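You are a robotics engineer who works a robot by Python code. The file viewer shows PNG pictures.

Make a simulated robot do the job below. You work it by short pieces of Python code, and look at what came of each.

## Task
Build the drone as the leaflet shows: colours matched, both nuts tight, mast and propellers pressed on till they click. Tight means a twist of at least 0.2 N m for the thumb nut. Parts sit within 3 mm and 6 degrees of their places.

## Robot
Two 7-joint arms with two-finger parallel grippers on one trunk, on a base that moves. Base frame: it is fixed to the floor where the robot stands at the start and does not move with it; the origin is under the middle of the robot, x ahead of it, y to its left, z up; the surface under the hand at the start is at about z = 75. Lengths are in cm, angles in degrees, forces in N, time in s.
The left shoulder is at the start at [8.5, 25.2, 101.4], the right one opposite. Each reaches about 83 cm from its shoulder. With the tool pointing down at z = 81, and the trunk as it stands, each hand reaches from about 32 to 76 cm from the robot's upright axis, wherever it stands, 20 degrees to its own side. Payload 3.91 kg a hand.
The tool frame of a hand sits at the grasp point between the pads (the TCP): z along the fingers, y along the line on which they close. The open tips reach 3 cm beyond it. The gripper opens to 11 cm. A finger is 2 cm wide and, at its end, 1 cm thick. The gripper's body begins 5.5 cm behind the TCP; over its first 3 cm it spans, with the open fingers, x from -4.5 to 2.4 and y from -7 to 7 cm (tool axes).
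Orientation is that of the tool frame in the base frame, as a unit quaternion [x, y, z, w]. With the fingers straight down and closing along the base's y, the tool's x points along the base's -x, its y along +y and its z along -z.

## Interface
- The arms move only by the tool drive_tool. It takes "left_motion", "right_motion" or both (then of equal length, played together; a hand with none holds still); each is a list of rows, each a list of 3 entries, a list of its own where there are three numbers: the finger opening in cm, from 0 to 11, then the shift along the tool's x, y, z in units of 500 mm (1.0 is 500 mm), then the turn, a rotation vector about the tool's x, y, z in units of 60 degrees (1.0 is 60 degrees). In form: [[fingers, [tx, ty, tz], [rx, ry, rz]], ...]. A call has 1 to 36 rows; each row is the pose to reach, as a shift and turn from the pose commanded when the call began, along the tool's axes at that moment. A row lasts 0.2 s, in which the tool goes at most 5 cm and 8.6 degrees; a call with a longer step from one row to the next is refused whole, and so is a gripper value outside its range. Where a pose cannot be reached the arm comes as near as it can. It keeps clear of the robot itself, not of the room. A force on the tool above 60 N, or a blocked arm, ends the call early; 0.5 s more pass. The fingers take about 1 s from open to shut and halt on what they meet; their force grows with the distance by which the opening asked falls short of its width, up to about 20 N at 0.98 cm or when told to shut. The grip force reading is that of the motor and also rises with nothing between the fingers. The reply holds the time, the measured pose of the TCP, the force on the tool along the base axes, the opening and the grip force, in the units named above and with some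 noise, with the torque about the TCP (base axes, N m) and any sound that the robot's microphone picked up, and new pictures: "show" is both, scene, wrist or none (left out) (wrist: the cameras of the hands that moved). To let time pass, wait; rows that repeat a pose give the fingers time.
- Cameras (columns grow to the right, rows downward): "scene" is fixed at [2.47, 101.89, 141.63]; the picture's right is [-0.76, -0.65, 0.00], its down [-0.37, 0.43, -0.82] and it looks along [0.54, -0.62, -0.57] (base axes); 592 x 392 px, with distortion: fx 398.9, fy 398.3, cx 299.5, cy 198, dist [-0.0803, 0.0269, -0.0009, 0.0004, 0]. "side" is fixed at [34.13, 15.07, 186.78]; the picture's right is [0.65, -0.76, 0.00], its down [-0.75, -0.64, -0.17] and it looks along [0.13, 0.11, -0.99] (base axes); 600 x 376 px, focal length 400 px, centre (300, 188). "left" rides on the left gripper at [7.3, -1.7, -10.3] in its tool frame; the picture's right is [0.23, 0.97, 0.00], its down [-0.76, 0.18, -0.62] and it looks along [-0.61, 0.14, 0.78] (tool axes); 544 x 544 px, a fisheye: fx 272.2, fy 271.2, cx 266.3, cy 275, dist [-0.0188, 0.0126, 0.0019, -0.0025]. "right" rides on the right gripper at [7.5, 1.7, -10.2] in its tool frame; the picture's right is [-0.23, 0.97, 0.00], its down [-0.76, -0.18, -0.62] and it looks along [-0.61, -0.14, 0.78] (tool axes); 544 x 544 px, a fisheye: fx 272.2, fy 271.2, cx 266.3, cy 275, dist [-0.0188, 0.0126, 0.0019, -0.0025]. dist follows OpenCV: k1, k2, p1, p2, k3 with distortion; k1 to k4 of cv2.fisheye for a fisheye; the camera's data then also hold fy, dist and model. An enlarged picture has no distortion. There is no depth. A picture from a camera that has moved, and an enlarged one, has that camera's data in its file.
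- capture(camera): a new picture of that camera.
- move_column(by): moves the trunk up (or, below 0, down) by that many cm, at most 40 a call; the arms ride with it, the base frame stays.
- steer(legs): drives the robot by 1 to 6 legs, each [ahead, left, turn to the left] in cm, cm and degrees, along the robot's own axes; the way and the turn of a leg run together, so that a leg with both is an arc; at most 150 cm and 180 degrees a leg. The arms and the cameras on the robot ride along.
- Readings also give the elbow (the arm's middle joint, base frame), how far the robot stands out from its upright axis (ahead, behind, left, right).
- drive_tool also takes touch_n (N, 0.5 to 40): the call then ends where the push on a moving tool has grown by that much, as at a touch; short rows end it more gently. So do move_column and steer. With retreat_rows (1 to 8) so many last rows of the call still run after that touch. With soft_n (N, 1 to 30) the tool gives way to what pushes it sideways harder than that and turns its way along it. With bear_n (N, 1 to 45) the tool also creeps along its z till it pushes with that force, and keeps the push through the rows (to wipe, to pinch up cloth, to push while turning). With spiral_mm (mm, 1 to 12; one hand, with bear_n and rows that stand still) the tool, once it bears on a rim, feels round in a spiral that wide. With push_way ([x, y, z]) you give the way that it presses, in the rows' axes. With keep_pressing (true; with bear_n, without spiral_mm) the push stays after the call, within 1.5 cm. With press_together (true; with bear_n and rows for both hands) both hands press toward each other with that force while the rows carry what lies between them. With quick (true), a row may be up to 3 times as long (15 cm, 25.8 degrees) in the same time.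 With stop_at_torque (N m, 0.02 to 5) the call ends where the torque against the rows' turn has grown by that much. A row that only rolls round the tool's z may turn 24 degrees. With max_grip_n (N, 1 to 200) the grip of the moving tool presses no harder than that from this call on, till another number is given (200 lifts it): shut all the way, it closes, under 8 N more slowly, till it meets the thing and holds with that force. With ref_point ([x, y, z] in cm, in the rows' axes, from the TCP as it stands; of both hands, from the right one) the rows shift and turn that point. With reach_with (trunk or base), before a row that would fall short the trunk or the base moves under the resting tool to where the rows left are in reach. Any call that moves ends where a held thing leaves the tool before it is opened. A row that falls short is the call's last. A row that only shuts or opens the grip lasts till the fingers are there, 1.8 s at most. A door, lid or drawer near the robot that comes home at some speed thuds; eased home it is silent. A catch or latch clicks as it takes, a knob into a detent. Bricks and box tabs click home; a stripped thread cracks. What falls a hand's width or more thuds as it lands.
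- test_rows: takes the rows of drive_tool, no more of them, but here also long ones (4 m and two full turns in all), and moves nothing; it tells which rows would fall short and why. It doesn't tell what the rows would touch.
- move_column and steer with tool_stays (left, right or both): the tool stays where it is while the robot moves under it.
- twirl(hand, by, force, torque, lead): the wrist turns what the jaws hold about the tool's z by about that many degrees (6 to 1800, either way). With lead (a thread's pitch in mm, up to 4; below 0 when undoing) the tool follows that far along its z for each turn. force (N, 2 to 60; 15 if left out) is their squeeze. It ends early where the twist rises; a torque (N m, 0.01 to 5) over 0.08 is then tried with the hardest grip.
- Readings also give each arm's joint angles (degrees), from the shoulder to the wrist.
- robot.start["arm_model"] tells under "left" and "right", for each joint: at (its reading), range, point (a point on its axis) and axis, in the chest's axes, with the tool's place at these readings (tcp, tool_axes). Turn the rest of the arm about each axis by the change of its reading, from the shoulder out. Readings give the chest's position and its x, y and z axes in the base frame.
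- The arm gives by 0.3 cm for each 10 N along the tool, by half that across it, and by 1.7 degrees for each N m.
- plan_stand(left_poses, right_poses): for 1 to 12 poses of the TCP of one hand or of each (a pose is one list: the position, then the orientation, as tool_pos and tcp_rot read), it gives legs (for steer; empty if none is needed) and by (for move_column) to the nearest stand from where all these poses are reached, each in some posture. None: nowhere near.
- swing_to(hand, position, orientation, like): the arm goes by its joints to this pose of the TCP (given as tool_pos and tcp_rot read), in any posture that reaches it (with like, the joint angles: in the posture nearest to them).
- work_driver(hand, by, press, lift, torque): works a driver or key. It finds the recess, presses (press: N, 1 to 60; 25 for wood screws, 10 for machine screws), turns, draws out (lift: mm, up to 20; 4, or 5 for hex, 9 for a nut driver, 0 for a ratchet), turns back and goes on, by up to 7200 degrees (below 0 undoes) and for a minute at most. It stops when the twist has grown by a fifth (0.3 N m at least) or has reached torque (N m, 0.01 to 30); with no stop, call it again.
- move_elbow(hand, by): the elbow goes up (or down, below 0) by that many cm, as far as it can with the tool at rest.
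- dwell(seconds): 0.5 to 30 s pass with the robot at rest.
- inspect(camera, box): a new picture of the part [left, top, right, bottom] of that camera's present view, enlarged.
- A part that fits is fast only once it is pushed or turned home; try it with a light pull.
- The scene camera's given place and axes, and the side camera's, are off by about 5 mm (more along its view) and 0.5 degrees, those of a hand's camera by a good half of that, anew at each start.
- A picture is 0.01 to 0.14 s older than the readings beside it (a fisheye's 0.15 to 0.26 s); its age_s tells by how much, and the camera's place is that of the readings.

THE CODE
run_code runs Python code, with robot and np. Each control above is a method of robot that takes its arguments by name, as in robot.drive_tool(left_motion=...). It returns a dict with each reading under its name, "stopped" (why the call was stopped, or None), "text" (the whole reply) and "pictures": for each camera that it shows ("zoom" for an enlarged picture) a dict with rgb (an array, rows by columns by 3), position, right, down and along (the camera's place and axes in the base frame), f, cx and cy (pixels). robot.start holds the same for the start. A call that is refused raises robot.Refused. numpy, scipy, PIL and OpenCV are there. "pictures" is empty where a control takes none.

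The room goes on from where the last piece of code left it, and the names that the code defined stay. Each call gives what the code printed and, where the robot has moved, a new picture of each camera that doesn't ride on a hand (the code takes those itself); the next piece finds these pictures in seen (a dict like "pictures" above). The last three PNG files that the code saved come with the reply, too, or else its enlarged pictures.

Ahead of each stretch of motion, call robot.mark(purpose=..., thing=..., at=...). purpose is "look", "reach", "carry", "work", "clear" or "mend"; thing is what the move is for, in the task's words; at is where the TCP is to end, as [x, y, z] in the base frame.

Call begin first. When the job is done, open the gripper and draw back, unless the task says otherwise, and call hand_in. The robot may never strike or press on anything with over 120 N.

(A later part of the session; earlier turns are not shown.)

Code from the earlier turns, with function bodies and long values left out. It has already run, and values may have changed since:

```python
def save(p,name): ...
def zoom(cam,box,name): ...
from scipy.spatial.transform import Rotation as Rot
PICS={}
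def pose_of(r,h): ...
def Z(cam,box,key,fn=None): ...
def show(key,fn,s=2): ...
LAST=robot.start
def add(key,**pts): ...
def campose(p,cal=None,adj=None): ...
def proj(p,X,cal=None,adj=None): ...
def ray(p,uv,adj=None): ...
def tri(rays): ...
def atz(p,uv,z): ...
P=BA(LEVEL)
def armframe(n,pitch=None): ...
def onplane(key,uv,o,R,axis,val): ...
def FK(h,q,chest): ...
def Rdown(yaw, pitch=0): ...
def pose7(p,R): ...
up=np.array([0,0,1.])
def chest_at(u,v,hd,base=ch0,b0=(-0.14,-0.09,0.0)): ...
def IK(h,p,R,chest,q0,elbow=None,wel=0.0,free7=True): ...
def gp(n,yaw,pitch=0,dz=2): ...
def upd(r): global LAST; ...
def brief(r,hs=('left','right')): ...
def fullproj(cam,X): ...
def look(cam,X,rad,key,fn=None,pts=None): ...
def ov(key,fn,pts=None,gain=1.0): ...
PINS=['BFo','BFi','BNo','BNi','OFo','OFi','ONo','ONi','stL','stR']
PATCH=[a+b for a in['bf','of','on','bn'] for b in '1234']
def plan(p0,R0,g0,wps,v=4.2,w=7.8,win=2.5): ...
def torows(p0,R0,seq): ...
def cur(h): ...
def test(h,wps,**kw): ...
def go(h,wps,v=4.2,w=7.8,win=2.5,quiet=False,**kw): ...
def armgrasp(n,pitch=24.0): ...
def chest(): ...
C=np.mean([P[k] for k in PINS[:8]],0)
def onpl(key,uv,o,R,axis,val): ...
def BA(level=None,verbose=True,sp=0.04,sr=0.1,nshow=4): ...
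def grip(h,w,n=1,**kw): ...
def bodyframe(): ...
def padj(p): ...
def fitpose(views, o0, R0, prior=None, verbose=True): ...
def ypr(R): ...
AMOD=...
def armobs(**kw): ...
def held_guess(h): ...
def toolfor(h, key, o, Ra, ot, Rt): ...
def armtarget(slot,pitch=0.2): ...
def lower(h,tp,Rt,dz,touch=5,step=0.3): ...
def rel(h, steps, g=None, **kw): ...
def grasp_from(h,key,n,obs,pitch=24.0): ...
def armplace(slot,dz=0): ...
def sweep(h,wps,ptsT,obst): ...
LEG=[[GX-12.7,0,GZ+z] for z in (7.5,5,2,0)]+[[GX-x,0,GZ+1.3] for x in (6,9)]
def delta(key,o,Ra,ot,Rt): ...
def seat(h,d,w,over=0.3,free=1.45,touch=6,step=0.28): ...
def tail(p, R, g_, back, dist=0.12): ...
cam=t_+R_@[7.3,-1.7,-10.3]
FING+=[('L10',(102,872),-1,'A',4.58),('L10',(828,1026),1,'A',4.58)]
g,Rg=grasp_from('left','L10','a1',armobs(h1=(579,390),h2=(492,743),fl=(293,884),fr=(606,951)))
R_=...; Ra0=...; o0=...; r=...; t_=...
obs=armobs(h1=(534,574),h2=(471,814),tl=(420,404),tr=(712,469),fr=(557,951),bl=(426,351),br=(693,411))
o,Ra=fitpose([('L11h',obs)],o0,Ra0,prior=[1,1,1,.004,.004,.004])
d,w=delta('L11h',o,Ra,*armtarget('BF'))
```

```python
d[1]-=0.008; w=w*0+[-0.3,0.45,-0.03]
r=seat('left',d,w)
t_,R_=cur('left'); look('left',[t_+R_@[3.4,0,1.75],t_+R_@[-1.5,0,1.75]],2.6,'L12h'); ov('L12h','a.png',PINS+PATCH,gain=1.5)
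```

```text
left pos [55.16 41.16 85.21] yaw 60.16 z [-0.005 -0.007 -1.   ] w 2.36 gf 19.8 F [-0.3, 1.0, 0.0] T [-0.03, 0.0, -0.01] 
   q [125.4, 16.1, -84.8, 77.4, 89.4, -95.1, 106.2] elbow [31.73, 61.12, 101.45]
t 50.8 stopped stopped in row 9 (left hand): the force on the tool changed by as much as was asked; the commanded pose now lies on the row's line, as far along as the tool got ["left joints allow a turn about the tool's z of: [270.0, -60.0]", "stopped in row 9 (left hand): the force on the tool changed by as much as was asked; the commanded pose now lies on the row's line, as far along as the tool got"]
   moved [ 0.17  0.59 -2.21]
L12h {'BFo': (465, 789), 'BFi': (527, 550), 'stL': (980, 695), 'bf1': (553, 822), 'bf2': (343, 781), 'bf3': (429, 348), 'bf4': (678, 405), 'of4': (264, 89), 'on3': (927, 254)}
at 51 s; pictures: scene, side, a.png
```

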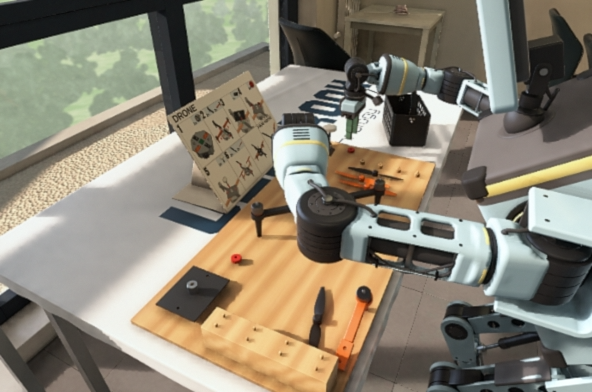

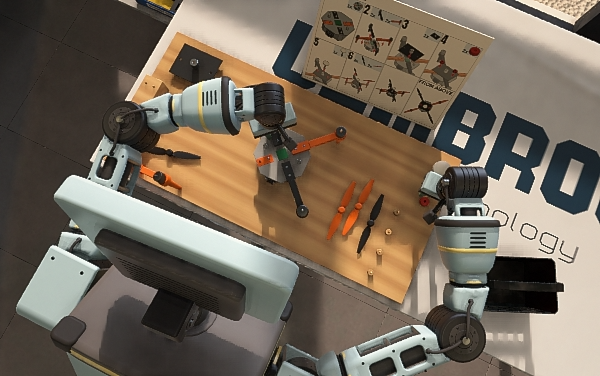

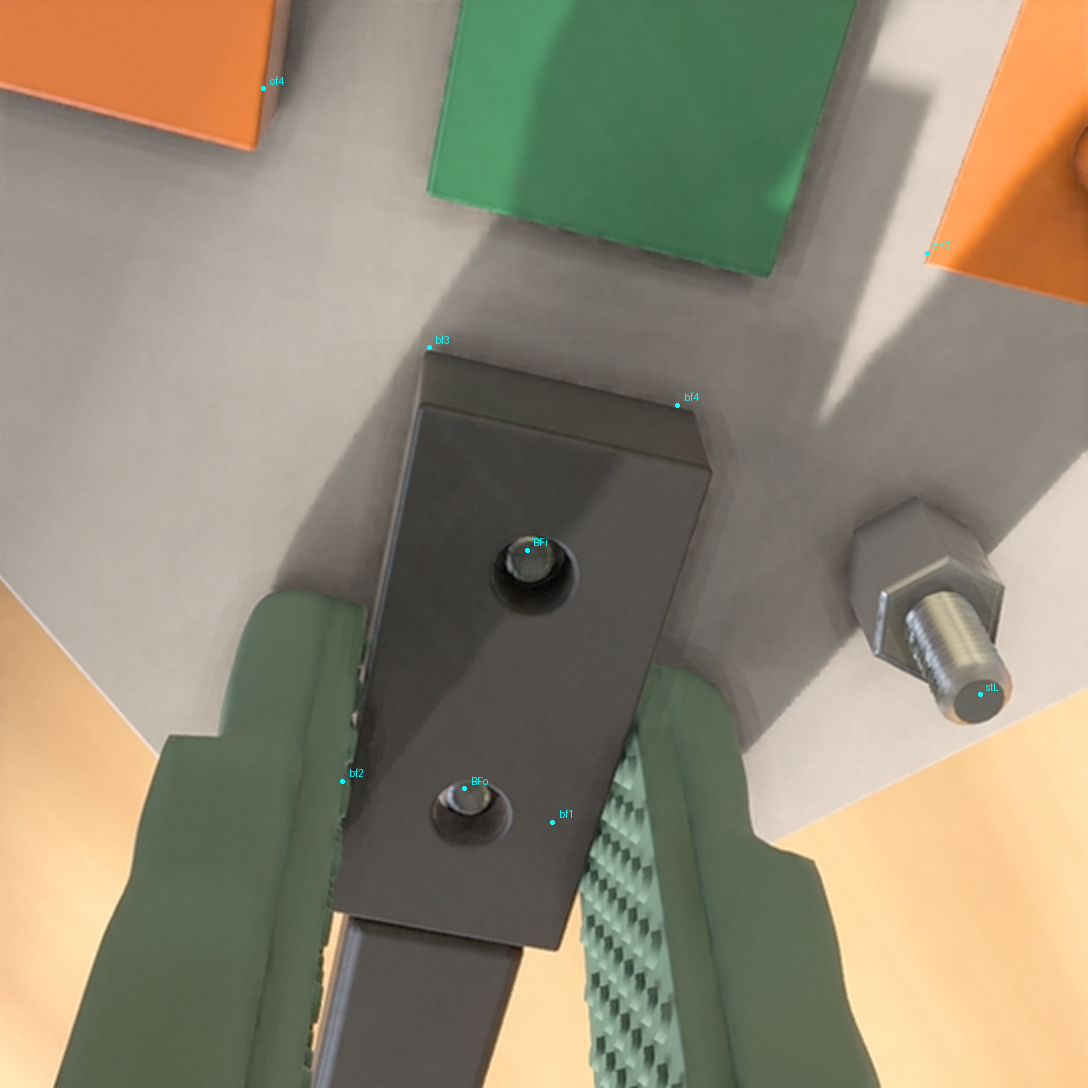

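```python
g,Rg=armgrasp('a2'); p0,R0=cur('left'); tp,Rt,hd=armplace('ON',2.0)
wps=[(p0+up*7,R0,3.8,3),(np.array([39,54,93]),Rdown(-8,8),4.4),(g+up*11+[1.5,0,0],Rdown(-68,21),4.6)]+tail(g+up*3.5,Rg,4.6,up)
def carry2(p0,R0): return [(p0+up*4+[0.3,-0.8,0],R0,0,2.5),(np.array([27,60,91]),Rdown(-85,12),0),(np.array([36,50,92]),Rdown(-145),0),(tp+[-1.5,1,4],Rdown(hd+8),0),(tp+up*2,Rt,0,3)]+tail(tp,Rt,0,up)
t=test('left',wps+[(g,Rg,4)]+carry2(g,Rg))
if 'every row' in t['text']:
    robot.mark(purpose='clear',thing='black arm (left)',at=[float(x) for x in p0+up*7])
    r=grip('left',3.6)
    robot.mark(purpose='reach',thing='orange arm (left)',at=[float(x) for x in g])
    r=go('left',wps)
    look('left',[P['a2h1'],P['a2h2']],3.5,'L13'); ov('L13','a.png',['a2h1','a2h2','k3','kp8'])
```

```text
49 rows: left hand would fall short: row 25, 26, 27, 28, 29, 30, 31, 32, 33, 34, 35, 36 (row 25: joint 2, 7 at its end (1 is at the shoulder); short by 0.6 cm and 95.0 degrees; another posture of the arm reaches the last pose; with reach_with the robot looks for a place from which the rows are in reach)
at 51 s; pictures: scene, side
```

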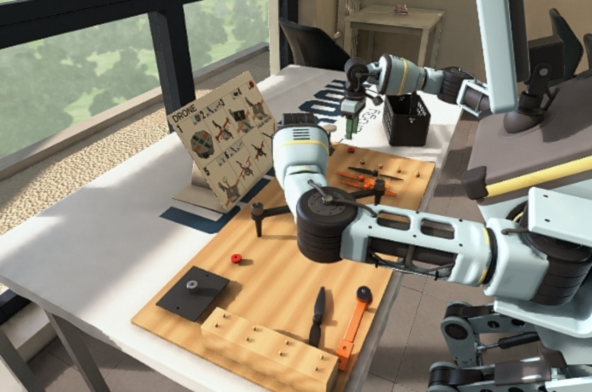

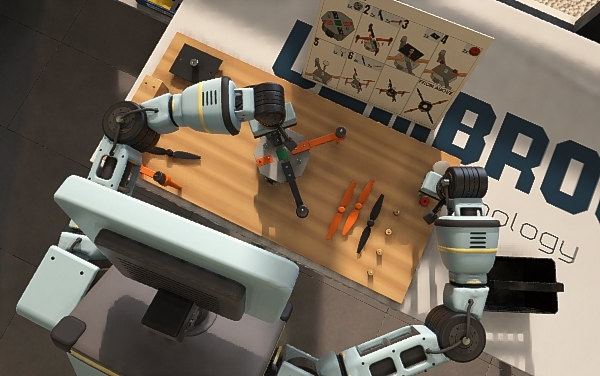

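```python
def torows(p0,R0,seq):
    rows=[]; prev=np.zeros(3)
    for p,R,g in seq:
        v=np.degrees(Rot.from_matrix(R0.T@R).as_rotvec()); a=np.linalg.norm(v)
        if a>1e-6:
            v2=v*(a-360)/a
            if np.linalg.norm(v2-prev)<np.linalg.norm(v-prev): v=v2
        prev=v; rows.append([float(np.clip(g,0,11)),[float(x) for x in (p-p0)@R0/50],[float(x) for x in v/60]])
    return rows
t=test('left',wps+[(g,Rg,4)])
t=test('left',wps+[(g,Rg,4)]+carry2(g,Rg))
```

```text
27 rows: every row is in reach
49 rows: every row is in reach
at 51 s; pictures: scene, side
```

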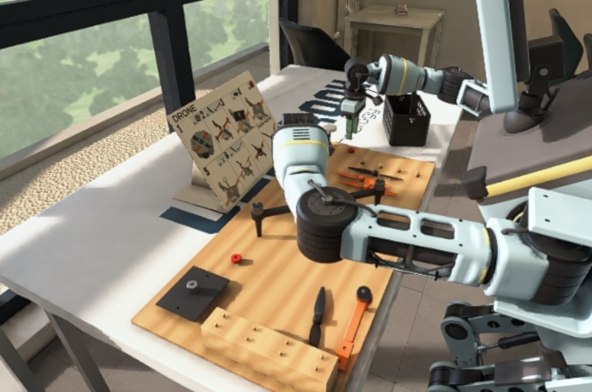

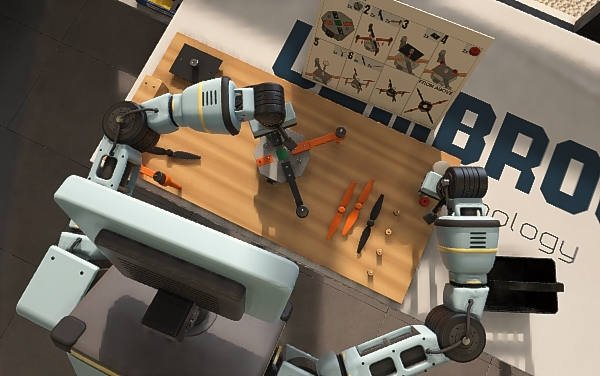

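```python
robot.mark(purpose='clear',thing='black arm (left)',at=[float(x) for x in p0+up*7])
r=grip('left',3.6)
robot.mark(purpose='reach',thing='orange arm (left)',at=[float(x) for x in g])
r=go('left',wps)
look('left',[P['a2h1'],P['a2h2']],3.5,'L13'); ov('L13','a.png',['a2h1','a2h2','k3','kp8'])
```

```text
left pos [55.19 41.21 85.23] yaw 60.16 z [-0.005 -0.007 -1.   ] w 3.56 gf 0.1 F [0.3, -0.1, 0.7] T [0.0, -0.01, -0.02] 
   q [125.4, 16.1, -84.8, 77.3, 89.4, -95.2, 106.1] elbow [31.62, 61.04, 101.54]
t 51.6 stopped None ["left joints allow a turn about the tool's z of: [270.0, -60.0]"]
left pos [23.64 64.65 83.88] yaw -74.53 z [ 0.108 -0.392 -0.914] w 4.56 gf 0.1 F [-0.3, 1.2, 0.4] T [0.02, -0.01, 0.0] 
   q [110.6, 98.6, -76.0, 129.9, 112.3, -76.1, -61.2] elbow [-8.87, 78.1, 102.08]
t 56.9 stopped None ["left joints allow a turn about the tool's z of: [110.0, -230.0]"]
   off aim [ 0.009 -0.189  0.04 ] [0.01  0.044 0.064]
L13 {'a2h1': (602, 510), 'a2h2': (527, 802), 'k3': (613, 706)}
at 57 s; pictures: scene, side, a.png
```

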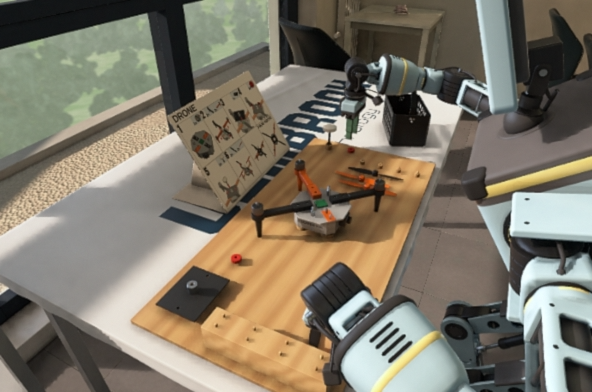

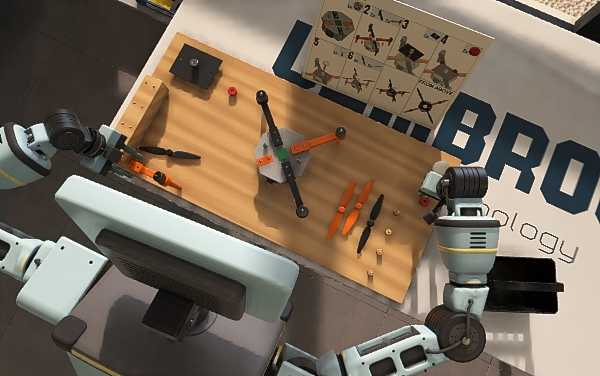

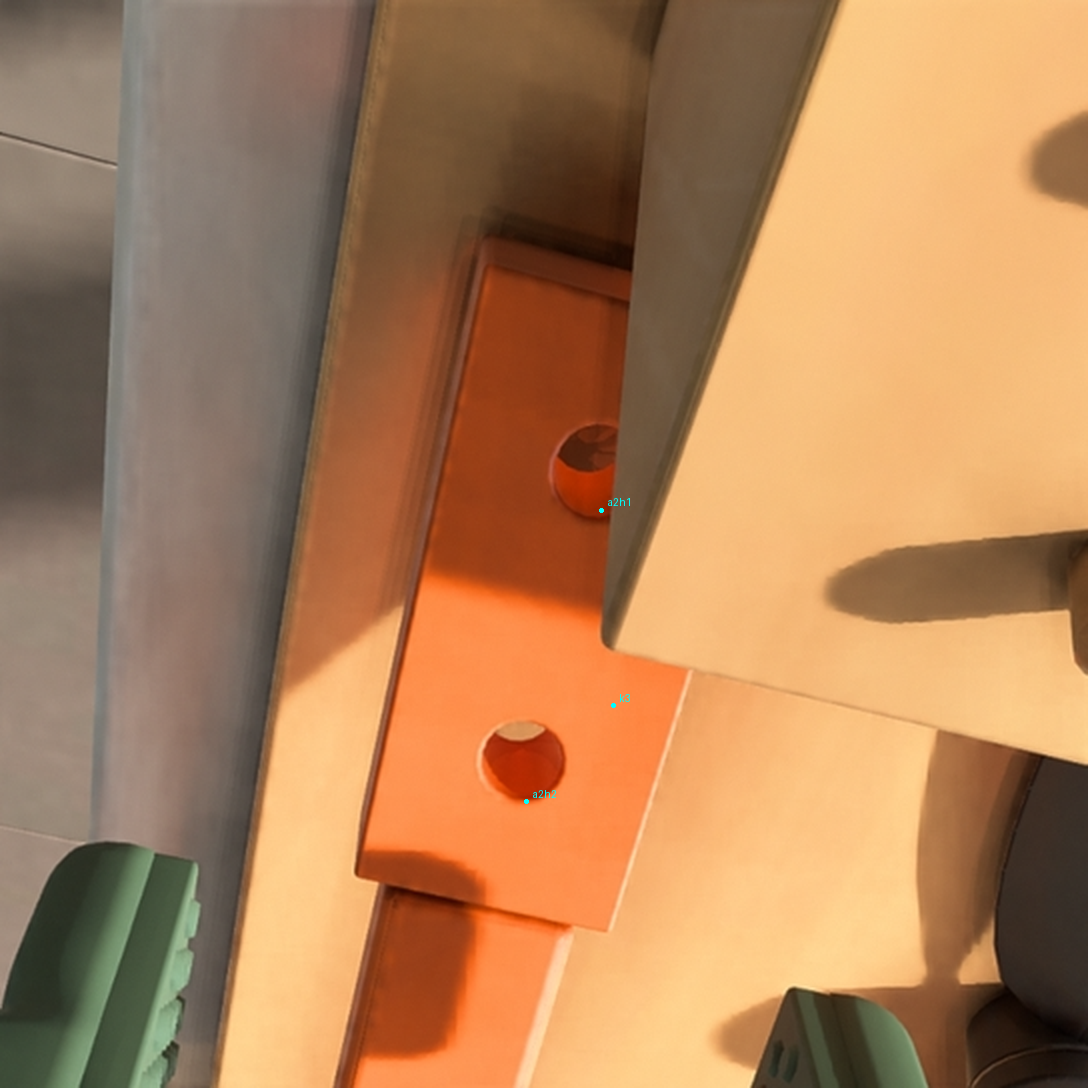

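```python
add('L13',a2h1=(597,471),a2h2=(522,761),k3=(613,649)); PICS['L13']['sig']=3
FING+=[('L13',(197,863),-1,'A',4.58),('L13',(789,989),1,'A',4.58)]
BA(sp=0.09)
g,Rg=grasp_from('left','L13','a2',armobs(h1=(597,471),h2=(522,761),fl=(357,875),fr=(610,931),tl=(486,266)))
print(g,armgrasp('a2')[0],'block corner in the tool frame',(P['k3']-g)@Rg,(P['kp8']-g)@Rg)
```

```text
side [ 0.368 -0.211  0.054] [-0.033  0.309 -0.167] sd [0.166 0.169 0.159]
scene [0.487 0.509 0.011] [-0.133 -0.16  -0.318] sd [0.115 0.117 0.153]
left [ 0.116 -0.123 -0.14 ] [ 0.083 -0.17   0.059] sd [0.032 0.083 0.093]
right [0.175 0.349 0.493] [-0.16  -0.222 -0.227] sd [0.028 0.083 0.088]
{'A': array([1.047, 2.961]), 'B': array([-0.826,  2.959])} C [52.13  35.705 83.119] deck 81.95824072158709
('right', 26.9) [-0.047  0.007  0.378] [ 0.038  0.04  -0.009]
('left', 41.3) [-0.     0.027 -0.021] [0.003 0.    0.   ]
('left', 48.3) [-0.003 -0.124  0.008] [ 0.009 -0.04  -0.018]
('left', 56.9) [ 0.079 -0.093  0.139] [ 0.002 -0.02   0.014]
res [ 0.2  0.6  0.2  1.8 -0.6 -0.   2.9  0.3 -2.  -1.9  0.4 -1.1 -2.4  0.9 -0.5 -2.3] sd [0.015 0.03  0.037] [0.226 0.219 0.193]
[23.535 64.948 80.065] [23.597 64.919 80.266] block corner in the tool frame [ 2.278 -0.141 -3.008] [ 3.209  2.292 -4.244]
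at 57 s; pictures: none, as the robot has not moved
```

```python
g=g+up*0.05
r=go('left',[(g,Rg,4.0)],v=2,win=1.5)
if not r['stopped'] and np.linalg.norm(cur('left')[0]-g)<0.35:
    r=grip('left',0)
    tp,Rt,hd=armplace('ON',2.1); p0,R0=cur('left'); wps=carry2(p0,R0)
    sweep('left',wps,LEG,{'p1':(P['p1'],8,77.9),'body':(C,8,84.9),'mBN':([44,21.3],1.7,86.6)})
    t=test('left',wps)
    if 'every row' in t['text'] and 2.2<LAST['left_width']<2.5:
        robot.mark(purpose='carry',thing='orange arm (left)',at=[float(x) for x in armplace('ON')[0]])
        r=go('left',wps)
        t_,R_=cur('left'); o0,Ra0=held_guess('left'); pts={k:o0+Ra0@np.array(v) for k,v in AMOD.items()}
        look('left',[t_+R_@[3.4,0,1.75],t_+R_@[-1.5,0,1.75]],2.6,'L14h'); ov('L14h','a.png',PINS+PATCH)
        look('left',C,6.5,'L14b','b.png',PINS+PATCH);
        look('side',[o0,pts['sh'],C],2,'S14','c.png',pts);
```

```text
left pos [23.31 64.92 80.17] yaw -74.63 z [ 0.107 -0.389 -0.915] w 4.01 gf 0.1 F [1.4, 0.3, 0.8] T [-0.01, 0.01, 0.01] 
   q [106.4, 98.5, -79.7, 129.4, 108.4, -70.1, -63.8] elbow [-8.66, 78.13, 102.34]
t 58.1 stopped None ["left joints allow a turn about the tool's z of: [100.0, -230.0]"]
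   off aim [-0.225 -0.028  0.055] [0.087 0.108 0.223]
left pos [23.32 64.93 80.15] yaw -74.63 z [ 0.107 -0.389 -0.915] w 2.35 gf 20.1 F [-0.1, -0.2, 0.0] T [0.01, 0.0, 0.0] 
   q [106.3, 98.5, -79.7, 129.4, 108.4, -70.1, -63.8] elbow [-8.66, 78.13, 102.34]
t 58.7 stopped None ["left joints allow a turn about the tool's z of: [100.0, -230.0]"]
{'p1': 1.4, 'body': 2.0, 'mBN': 17.6}
25 rows: every row is in reach
left pos [47.02 38.49 87.12] yaw 150.45 z [-0.001 -0.004 -1.   ] w 2.35 gf 20.4 F [-0.7, 0.1, -0.3] T [0.03, -0.03, 0.01] 
   q [124.8, 21.9, -81.3, 99.1, 91.3, -98.5, -147.6] elbow [29.82, 64.05, 101.53]
t 64.0 stopped None ["left joints allow a turn about the tool's z of: [20.0, -320.0]"]
   off aim [ 0.106 -0.181 -0.108] [-0.222  0.059  0.083]
L14h {'BNi': (1084, 149), 'ONo': (475, 697), 'ONi': (531, 482), 'stL': (128, 428), 'bf4': (302, 69), 'on1': (552, 736), 'on2': (365, 700), 'on3': (445, 301), 'on4': (664, 353), 'bn3': (882, 218)}
L14b {'BFo': (148, 713), 'BFi': (286, 751), 'BNo': (783, 885), 'BNi': (673, 856), 'OFo': (622, 274), 'OFi': (558, 526), 'ONo': (415, 1088), 'ONi': (439, 997), 'stL': (268, 974), 'stR': (798, 611), 'bf1': (121, 765), 'bf2': (115, 621), 'bf3': (359, 692), 'bf4': (342, 822), 'of1': (552, 177), 'of2': (701, 243), 'of3': (583, 642), 'of4': (466, 604), 'on3': (402, 920), 'on4': (495, 942), 'bn1': (826, 826), 'bn2': (769, 932), 'bn3': (588, 885), 'bn4': (629, 769)}
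S14 {'h1': (824, 299), 'h2': (682, 348), 'tl': (870, 208), 'tr': (917, 343), 'fl': (580, 307), 'fr': (626, 442), 'bl': (875, 229), 'br': (923, 363), 'sh': (33, 516)}
at 64 s; pictures: scene, side, a.png, b.png, c.png
```

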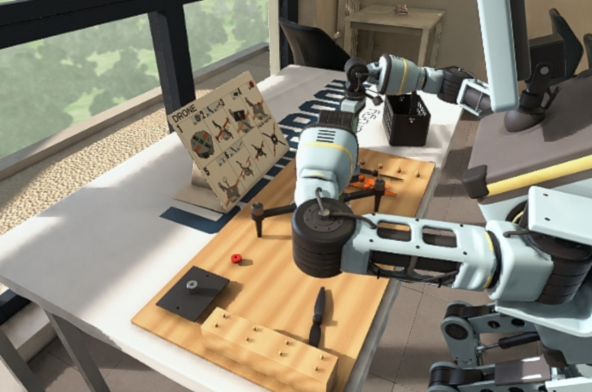

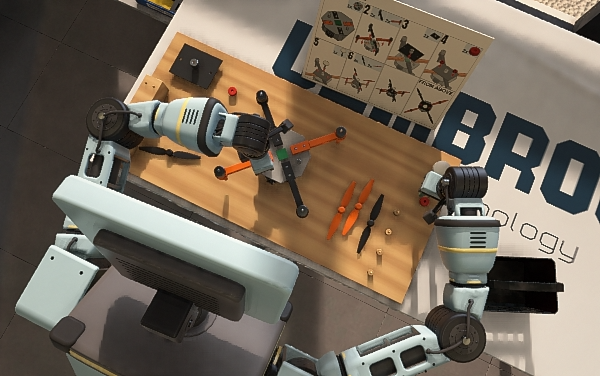

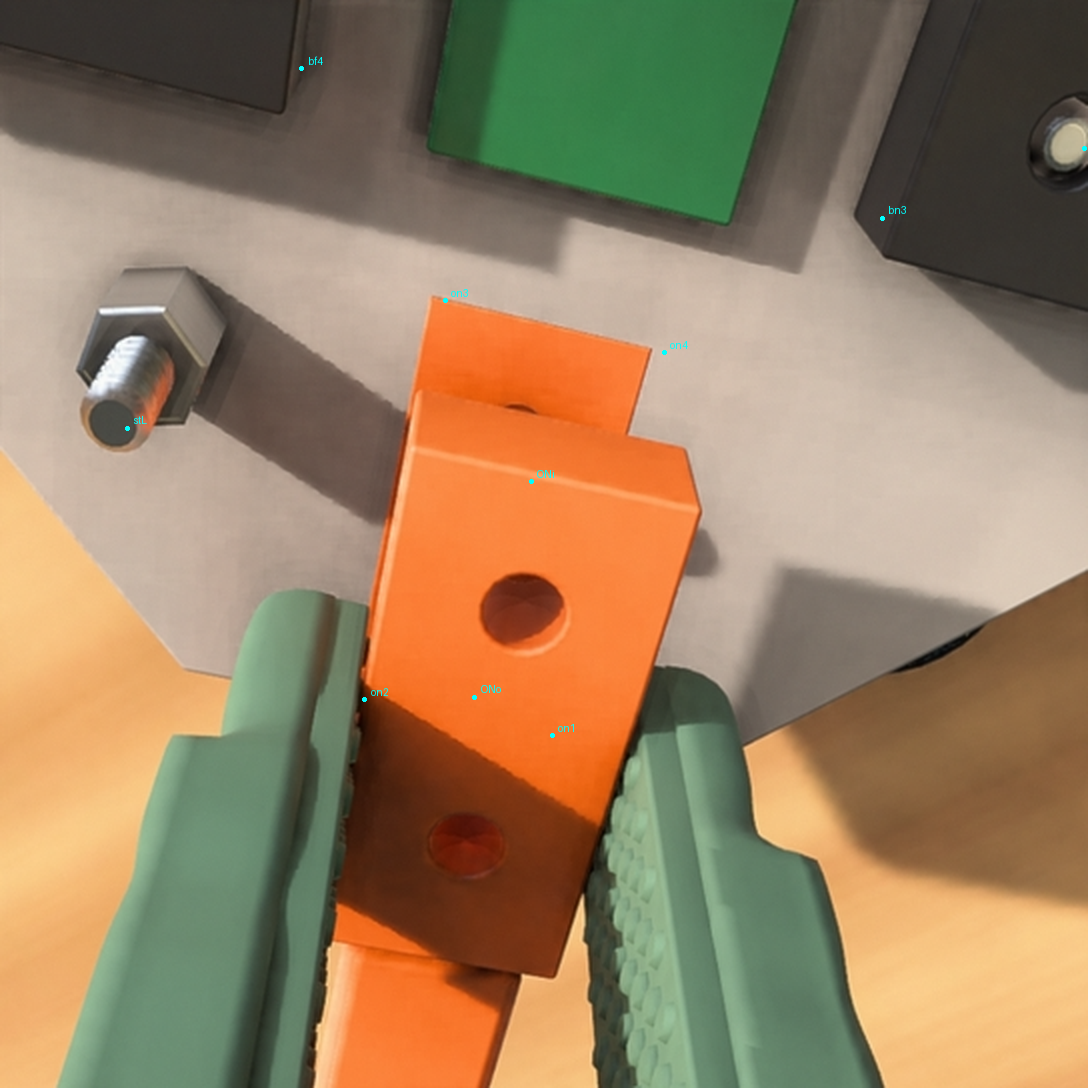

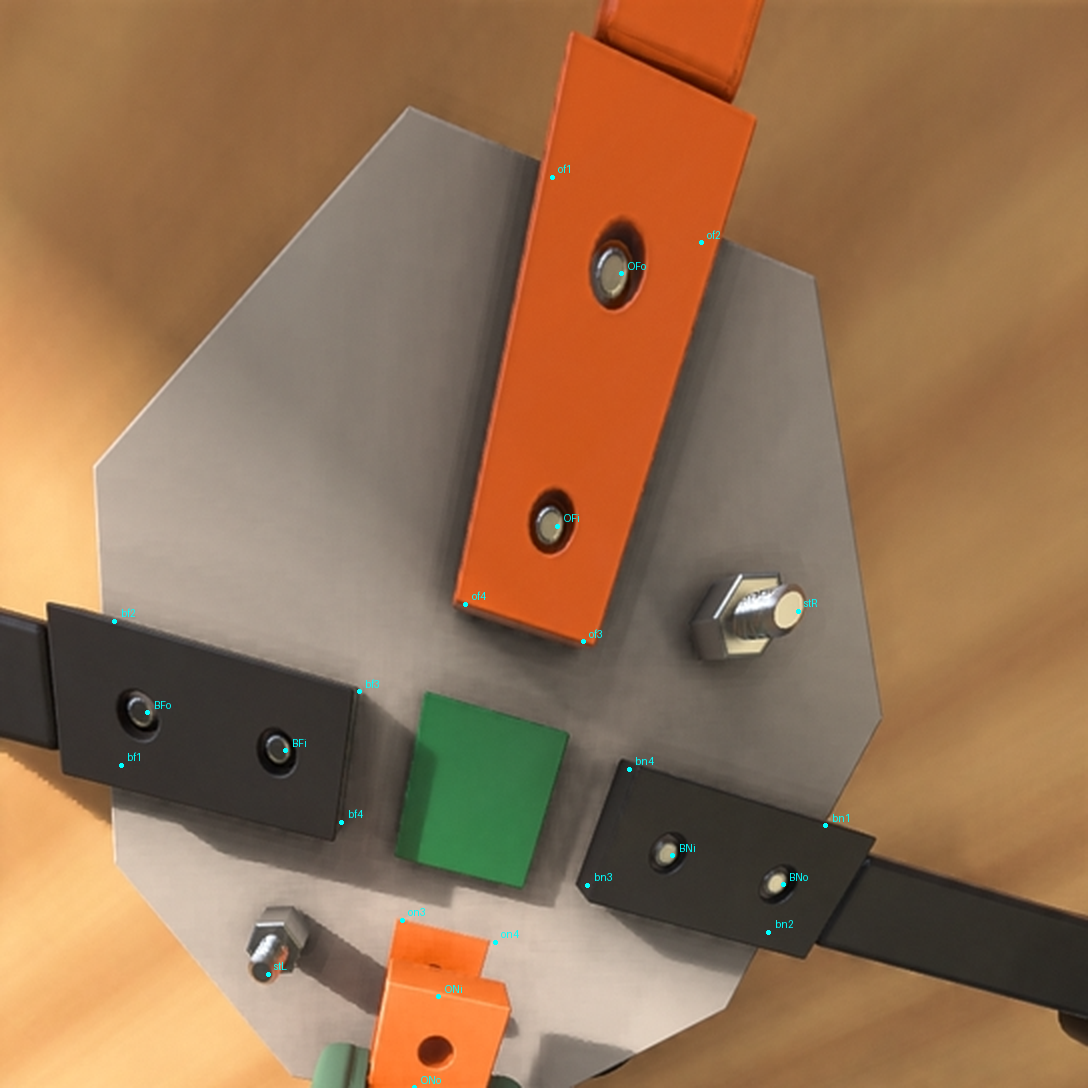

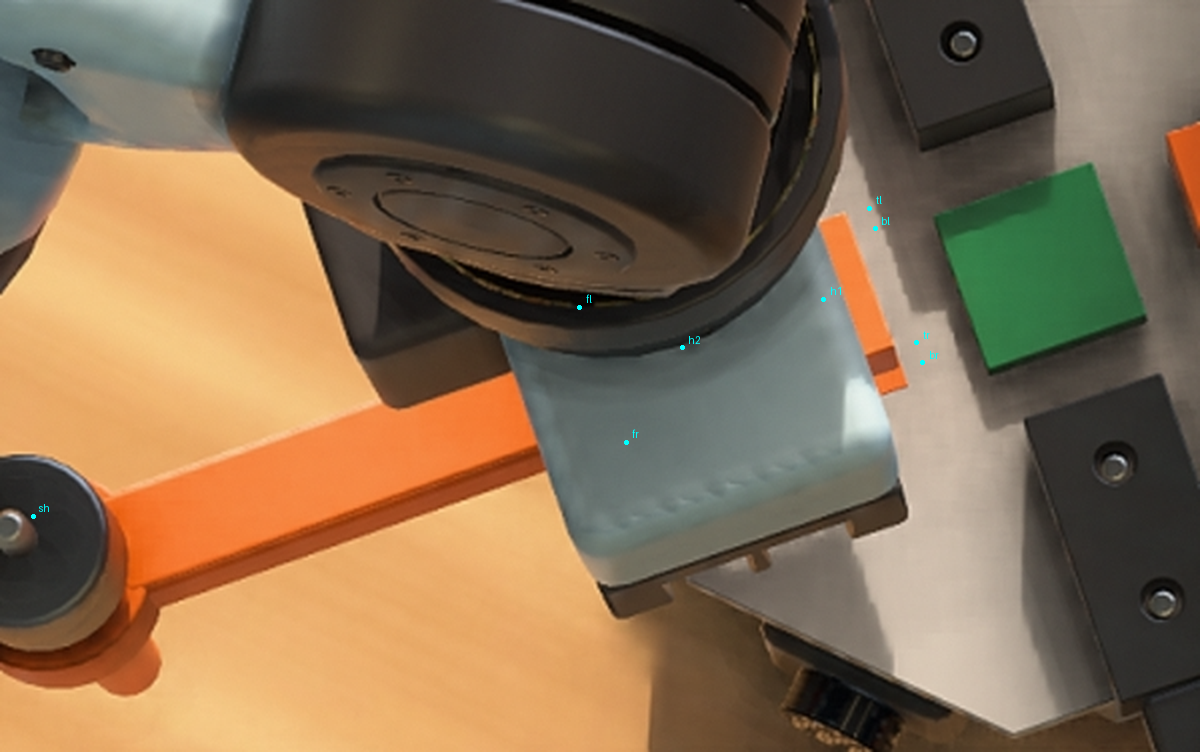

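```python
add('L14b',BFo=(139,712),BFi=(277,749),BNo=(776,883),BNi=(666,853),OFo=(612,272),OFi=(549,524),stL=(260,972),stR=(789,608),on3=(397,917),on4=(489,940),o2=(409,107),o1=(94,467),o8=(115,862),o3=(814,277),o4=(881,718),o5=(725,1008)); PICS['L14b']['sig']=2
add('L14h',on3=(432,295),on4=(652,348),stL=(112,422),BNi=(1069,146),o7=(185,668)); PICS['L14h']['sig']=2.5
BA(sp=0.09)
obs=armobs(h1=(525,614),h2=(466,846),tl=(412,447),tr=(701,511),fr=(554,979),bl=(417,390),br=(684,449))
o,Ra=fitpose([('L14h',obs)],o0,Ra0); print(o,ypr(Ra))
o,Ra=fitpose([('L14h',obs),('S14',armobs(sh=(8,526),tr=(894,345),tl=(846,213)))],o0,Ra0,prior=[1,1,1,.01,.01,.01])
d,w=delta('L14h',o,Ra,*armtarget('ON')); print(o,ypr(Ra),d,w)
```

```text
side [ 0.366 -0.235  0.035] [-0.039  0.306 -0.161] sd [0.163 0.165 0.157]
scene [ 0.46   0.516 -0.009] [-0.131 -0.153 -0.314] sd [0.113 0.115 0.147]
left [ 0.123 -0.113 -0.146] [ 0.092 -0.17   0.053] sd [0.03  0.079 0.09 ]
right [0.177 0.354 0.486] [-0.159 -0.228 -0.222] sd [0.028 0.08  0.087]
{'A': array([1.049, 2.948]), 'B': array([-0.827,  2.952])} C [52.136 35.72  83.119] deck 81.95732615492257
('left', 41.3) [ 0.004  0.039 -0.028] [ 0.005 -0.     0.   ]
('left', 48.3) [ 0.011 -0.114  0.   ] [ 0.01  -0.037 -0.031]
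('left', 56.9) [ 0.081 -0.079  0.126] [ 0.002 -0.02   0.013]
('left', 64.0) [-0.056 -0.098  0.032] [ 0.    -0.008  0.035]
res [-0.5 -0.4 -0.6  0.9  0.1  0.4  0.3 -1.4 -0.1 -1.2 -0.8  0.6  1.5  1. ] sd [0.022 0.009 0.053] [0.637 0.51  0.229]
[48.58  37.646 85.501] [150.937  -0.633  -0.175]
res [-0.2 -0.4 -0.4  0.8  0.1  0.2  1.1 -1.3  0.3 -1.4 -0.5 -0.3  2.5  0.2 -1.2 -0.3 -2.5  0.2 -3.2 -2.3 -0.7  0.5  0.5  1.8  0.8  1.7] sd [0.014 0.008 0.034] [0.439 0.342 0.152]
[48.592 37.64  85.529] [150.951  -0.386  -0.115] [ 0.245 -0.02  -2.257] [-0.191 -0.106 -0.57 ]
at 64 s; pictures: none, as the robot has not moved
```

```python
r=seat('left',d,w)
t_,R_=cur('left'); look('left',[t_+R_@[3.4,0,1.75],t_+R_@[-1.5,0,1.75]],2.6,'L15h'); ov('L15h','a.png',PINS)
for k in ['boss','plhL','plhR','pc1','pc2','pc3','pc4','nut1','stL','stR']: print(k,P[k])
```

```text
left pos [47.24 38.56 85.19] yaw 149.51 z [ 0.001 -0.004 -1.   ] w 2.35 gf 20.3 F [0.6, -0.8, 1.0] T [0.02, -0.03, -0.03] 
   q [123.6, 22.1, -83.2, 99.0, 89.7, -96.1, -148.9] elbow [29.82, 64.34, 100.91]
t 66.4 stopped stopped in row 9 (left hand): the force on the tool changed by as much as was asked; the commanded pose now lies on the row's line, as far along as the tool got ["left joints allow a turn about the tool's z of: [20.0, -320.0]", "stopped in row 9 (left hand): the force on the tool changed by as much as was asked; the commanded pose now lies on the row's line, as far along as the tool got"]
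   moved [ 0.22  0.07 -1.93]
L15h {'ONo': (475, 824), 'ONi': (534, 599), 'stL': (82, 562)}
boss [56.326 73.215 79.701]
plhL [54.995 78.057 77.493]
plhR [57.652 68.4   77.522]
pc1 [59.375 80.544 77.576]
pc2 [62.759 68.492 77.475]
pc3 [53.252 65.85  77.449]
pc4 [49.871 77.987 77.444]
nut1 [57.718 60.126 77.323]
stL [50.797 40.555 84.618]
stR [53.46  30.892 84.627]
at 66 s; pictures: scene, side, a.png
```

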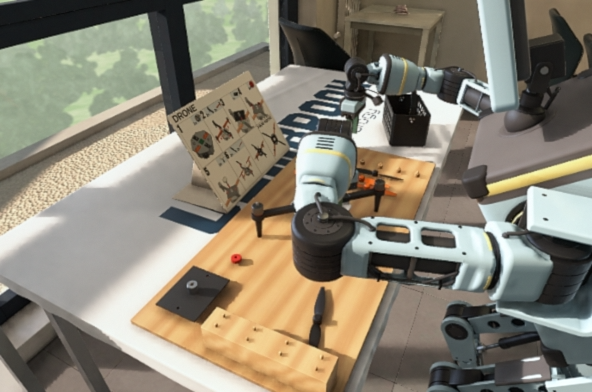

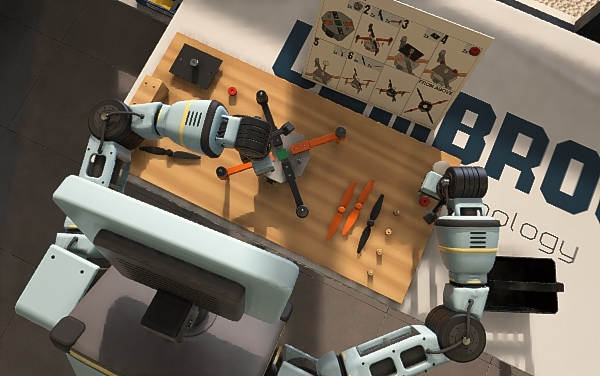

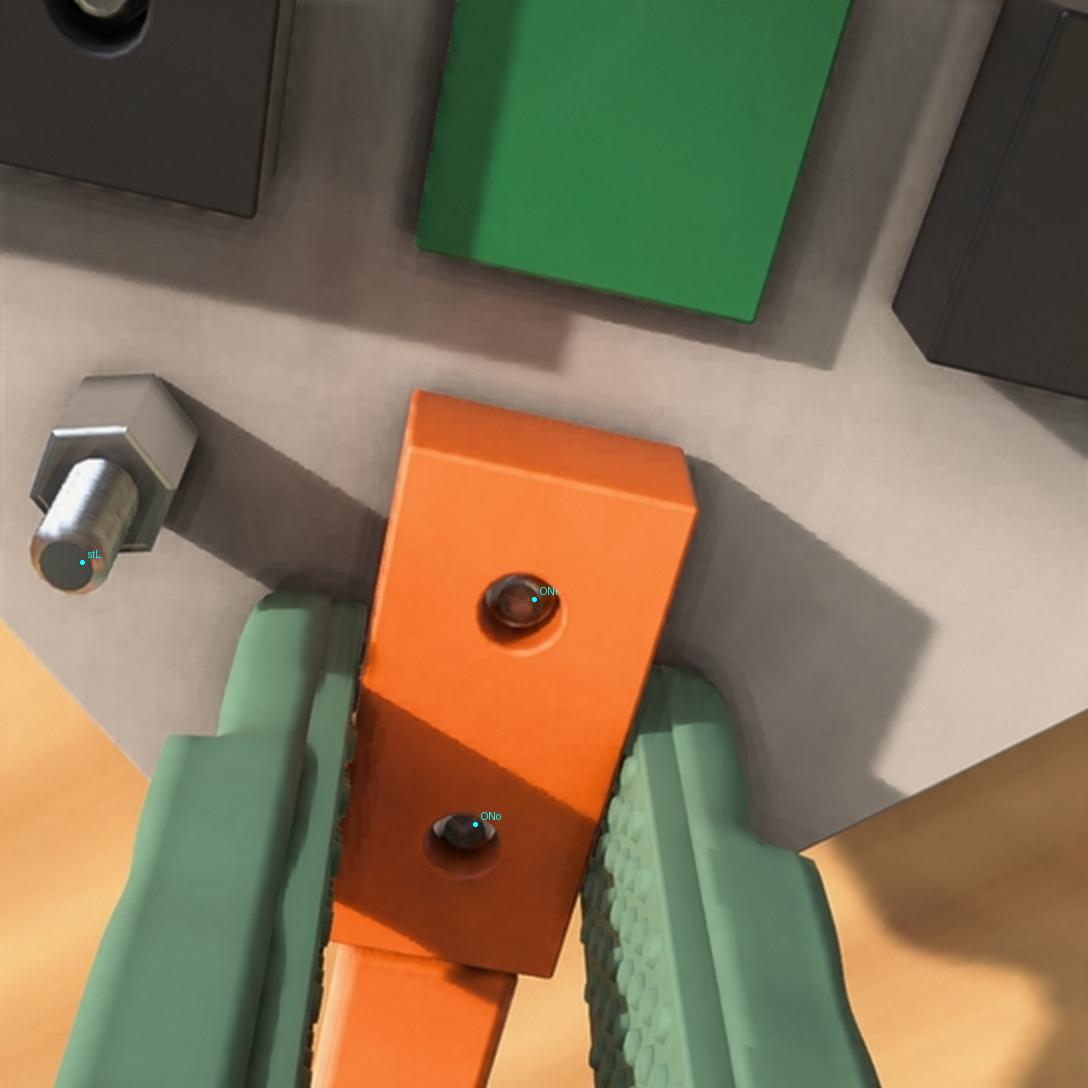

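```python
p0,R0=cur('left'); zpl=np.mean([P[k][2] for k in['plhL','plhR']])
g=np.array([*P['boss'][:2],zpl+0.4+2.95]); Rg=Rdown(-155)
wps=[(p0+up*6,R0,3.7,3),(g+[-1,-4,10],Rdown(-160),4.2)]+tail(g+up*3.2,Rg,4.2,up)
Cb,a=bodyframe()
t=test('left',wps+[(g,Rg,0),(g+up*10,Rg,0),(Cb+up*9,Rg,0),(Cb+up*4.5,Rg,0)])
if 'every row' in t['text']:
    robot.mark(purpose='clear',thing='orange arm (left)',at=[float(x) for x in p0+up*6])
    r=grip('left',3.6)
    robot.mark(purpose='reach',thing='top plate',at=[float(x) for x in g])
    r=go('left',wps)
    look('left',[P[k] for k in['pc1','pc2','plhL','plhR','boss']],1.0,'L16','a.png',['boss','plhL','plhR','pc1','pc2','pc3','pc4'])
    look('side',C,18,'S16','b.png',PINS)
    look('scene',C,9,'C16','c.png',PINS)
```

```text
30 rows: every row is in reach
left pos [47.24 38.56 85.19] yaw 149.51 z [ 0.001 -0.002 -1.   ] w 3.58 gf 0.1 F [0.0, -0.4, 0.4] T [-0.01, 0.01, 0.02] 
   q [123.7, 22.1, -83.2, 99.0, 89.7, -96.2, -148.9] elbow [29.82, 64.34, 100.91]
t 67.0 stopped None ["left joints allow a turn about the tool's z of: [20.0, -320.0]"]
left pos [56.21 73.32 83.97] yaw -155.18 z [-0.001 -0.006 -1.   ] w 4.15 gf 0.0 F [-0.1, 0.1, -0.1] T [-0.03, 0.01, 0.01] 
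   q [123.4, 34.0, -81.3, 48.2, 84.0, -94.9, -156.7] elbow [25.66, 69.56, 100.49]
t 70.5 stopped None ["left joints allow a turn about the tool's z of: [10.0, -330.0]"]
   off aim [-0.116  0.105 -0.088] [-0.36   0.037 -0.178]
L16 {'boss': (422, 899), 'plhL': (118, 718), 'plhR': (687, 938), 'pc1': (105, 316), 'pc2': (928, 699)}
S16 {'BFo': (506, 215), 'BFi': (528, 277), 'BNo': (621, 539), 'BNi': (598, 476), 'OFo': (729, 319), 'OFi': (665, 341), 'ONo': (395, 433), 'ONi': (460, 411), 'stL': (431, 305), 'stR': (692, 426)}
C16 {'BFo': (255, 453), 'BFi': (378, 427), 'BNo': (868, 327), 'BNi': (753, 351), 'OFo': (450, 218), 'OFi': (493, 283), 'ONo': (695, 578), 'ONi': (645, 502), 'stL': (460, 465), 'stR': (672, 192)}
at 71 s; pictures: scene, side, a.png, b.png, c.png
```

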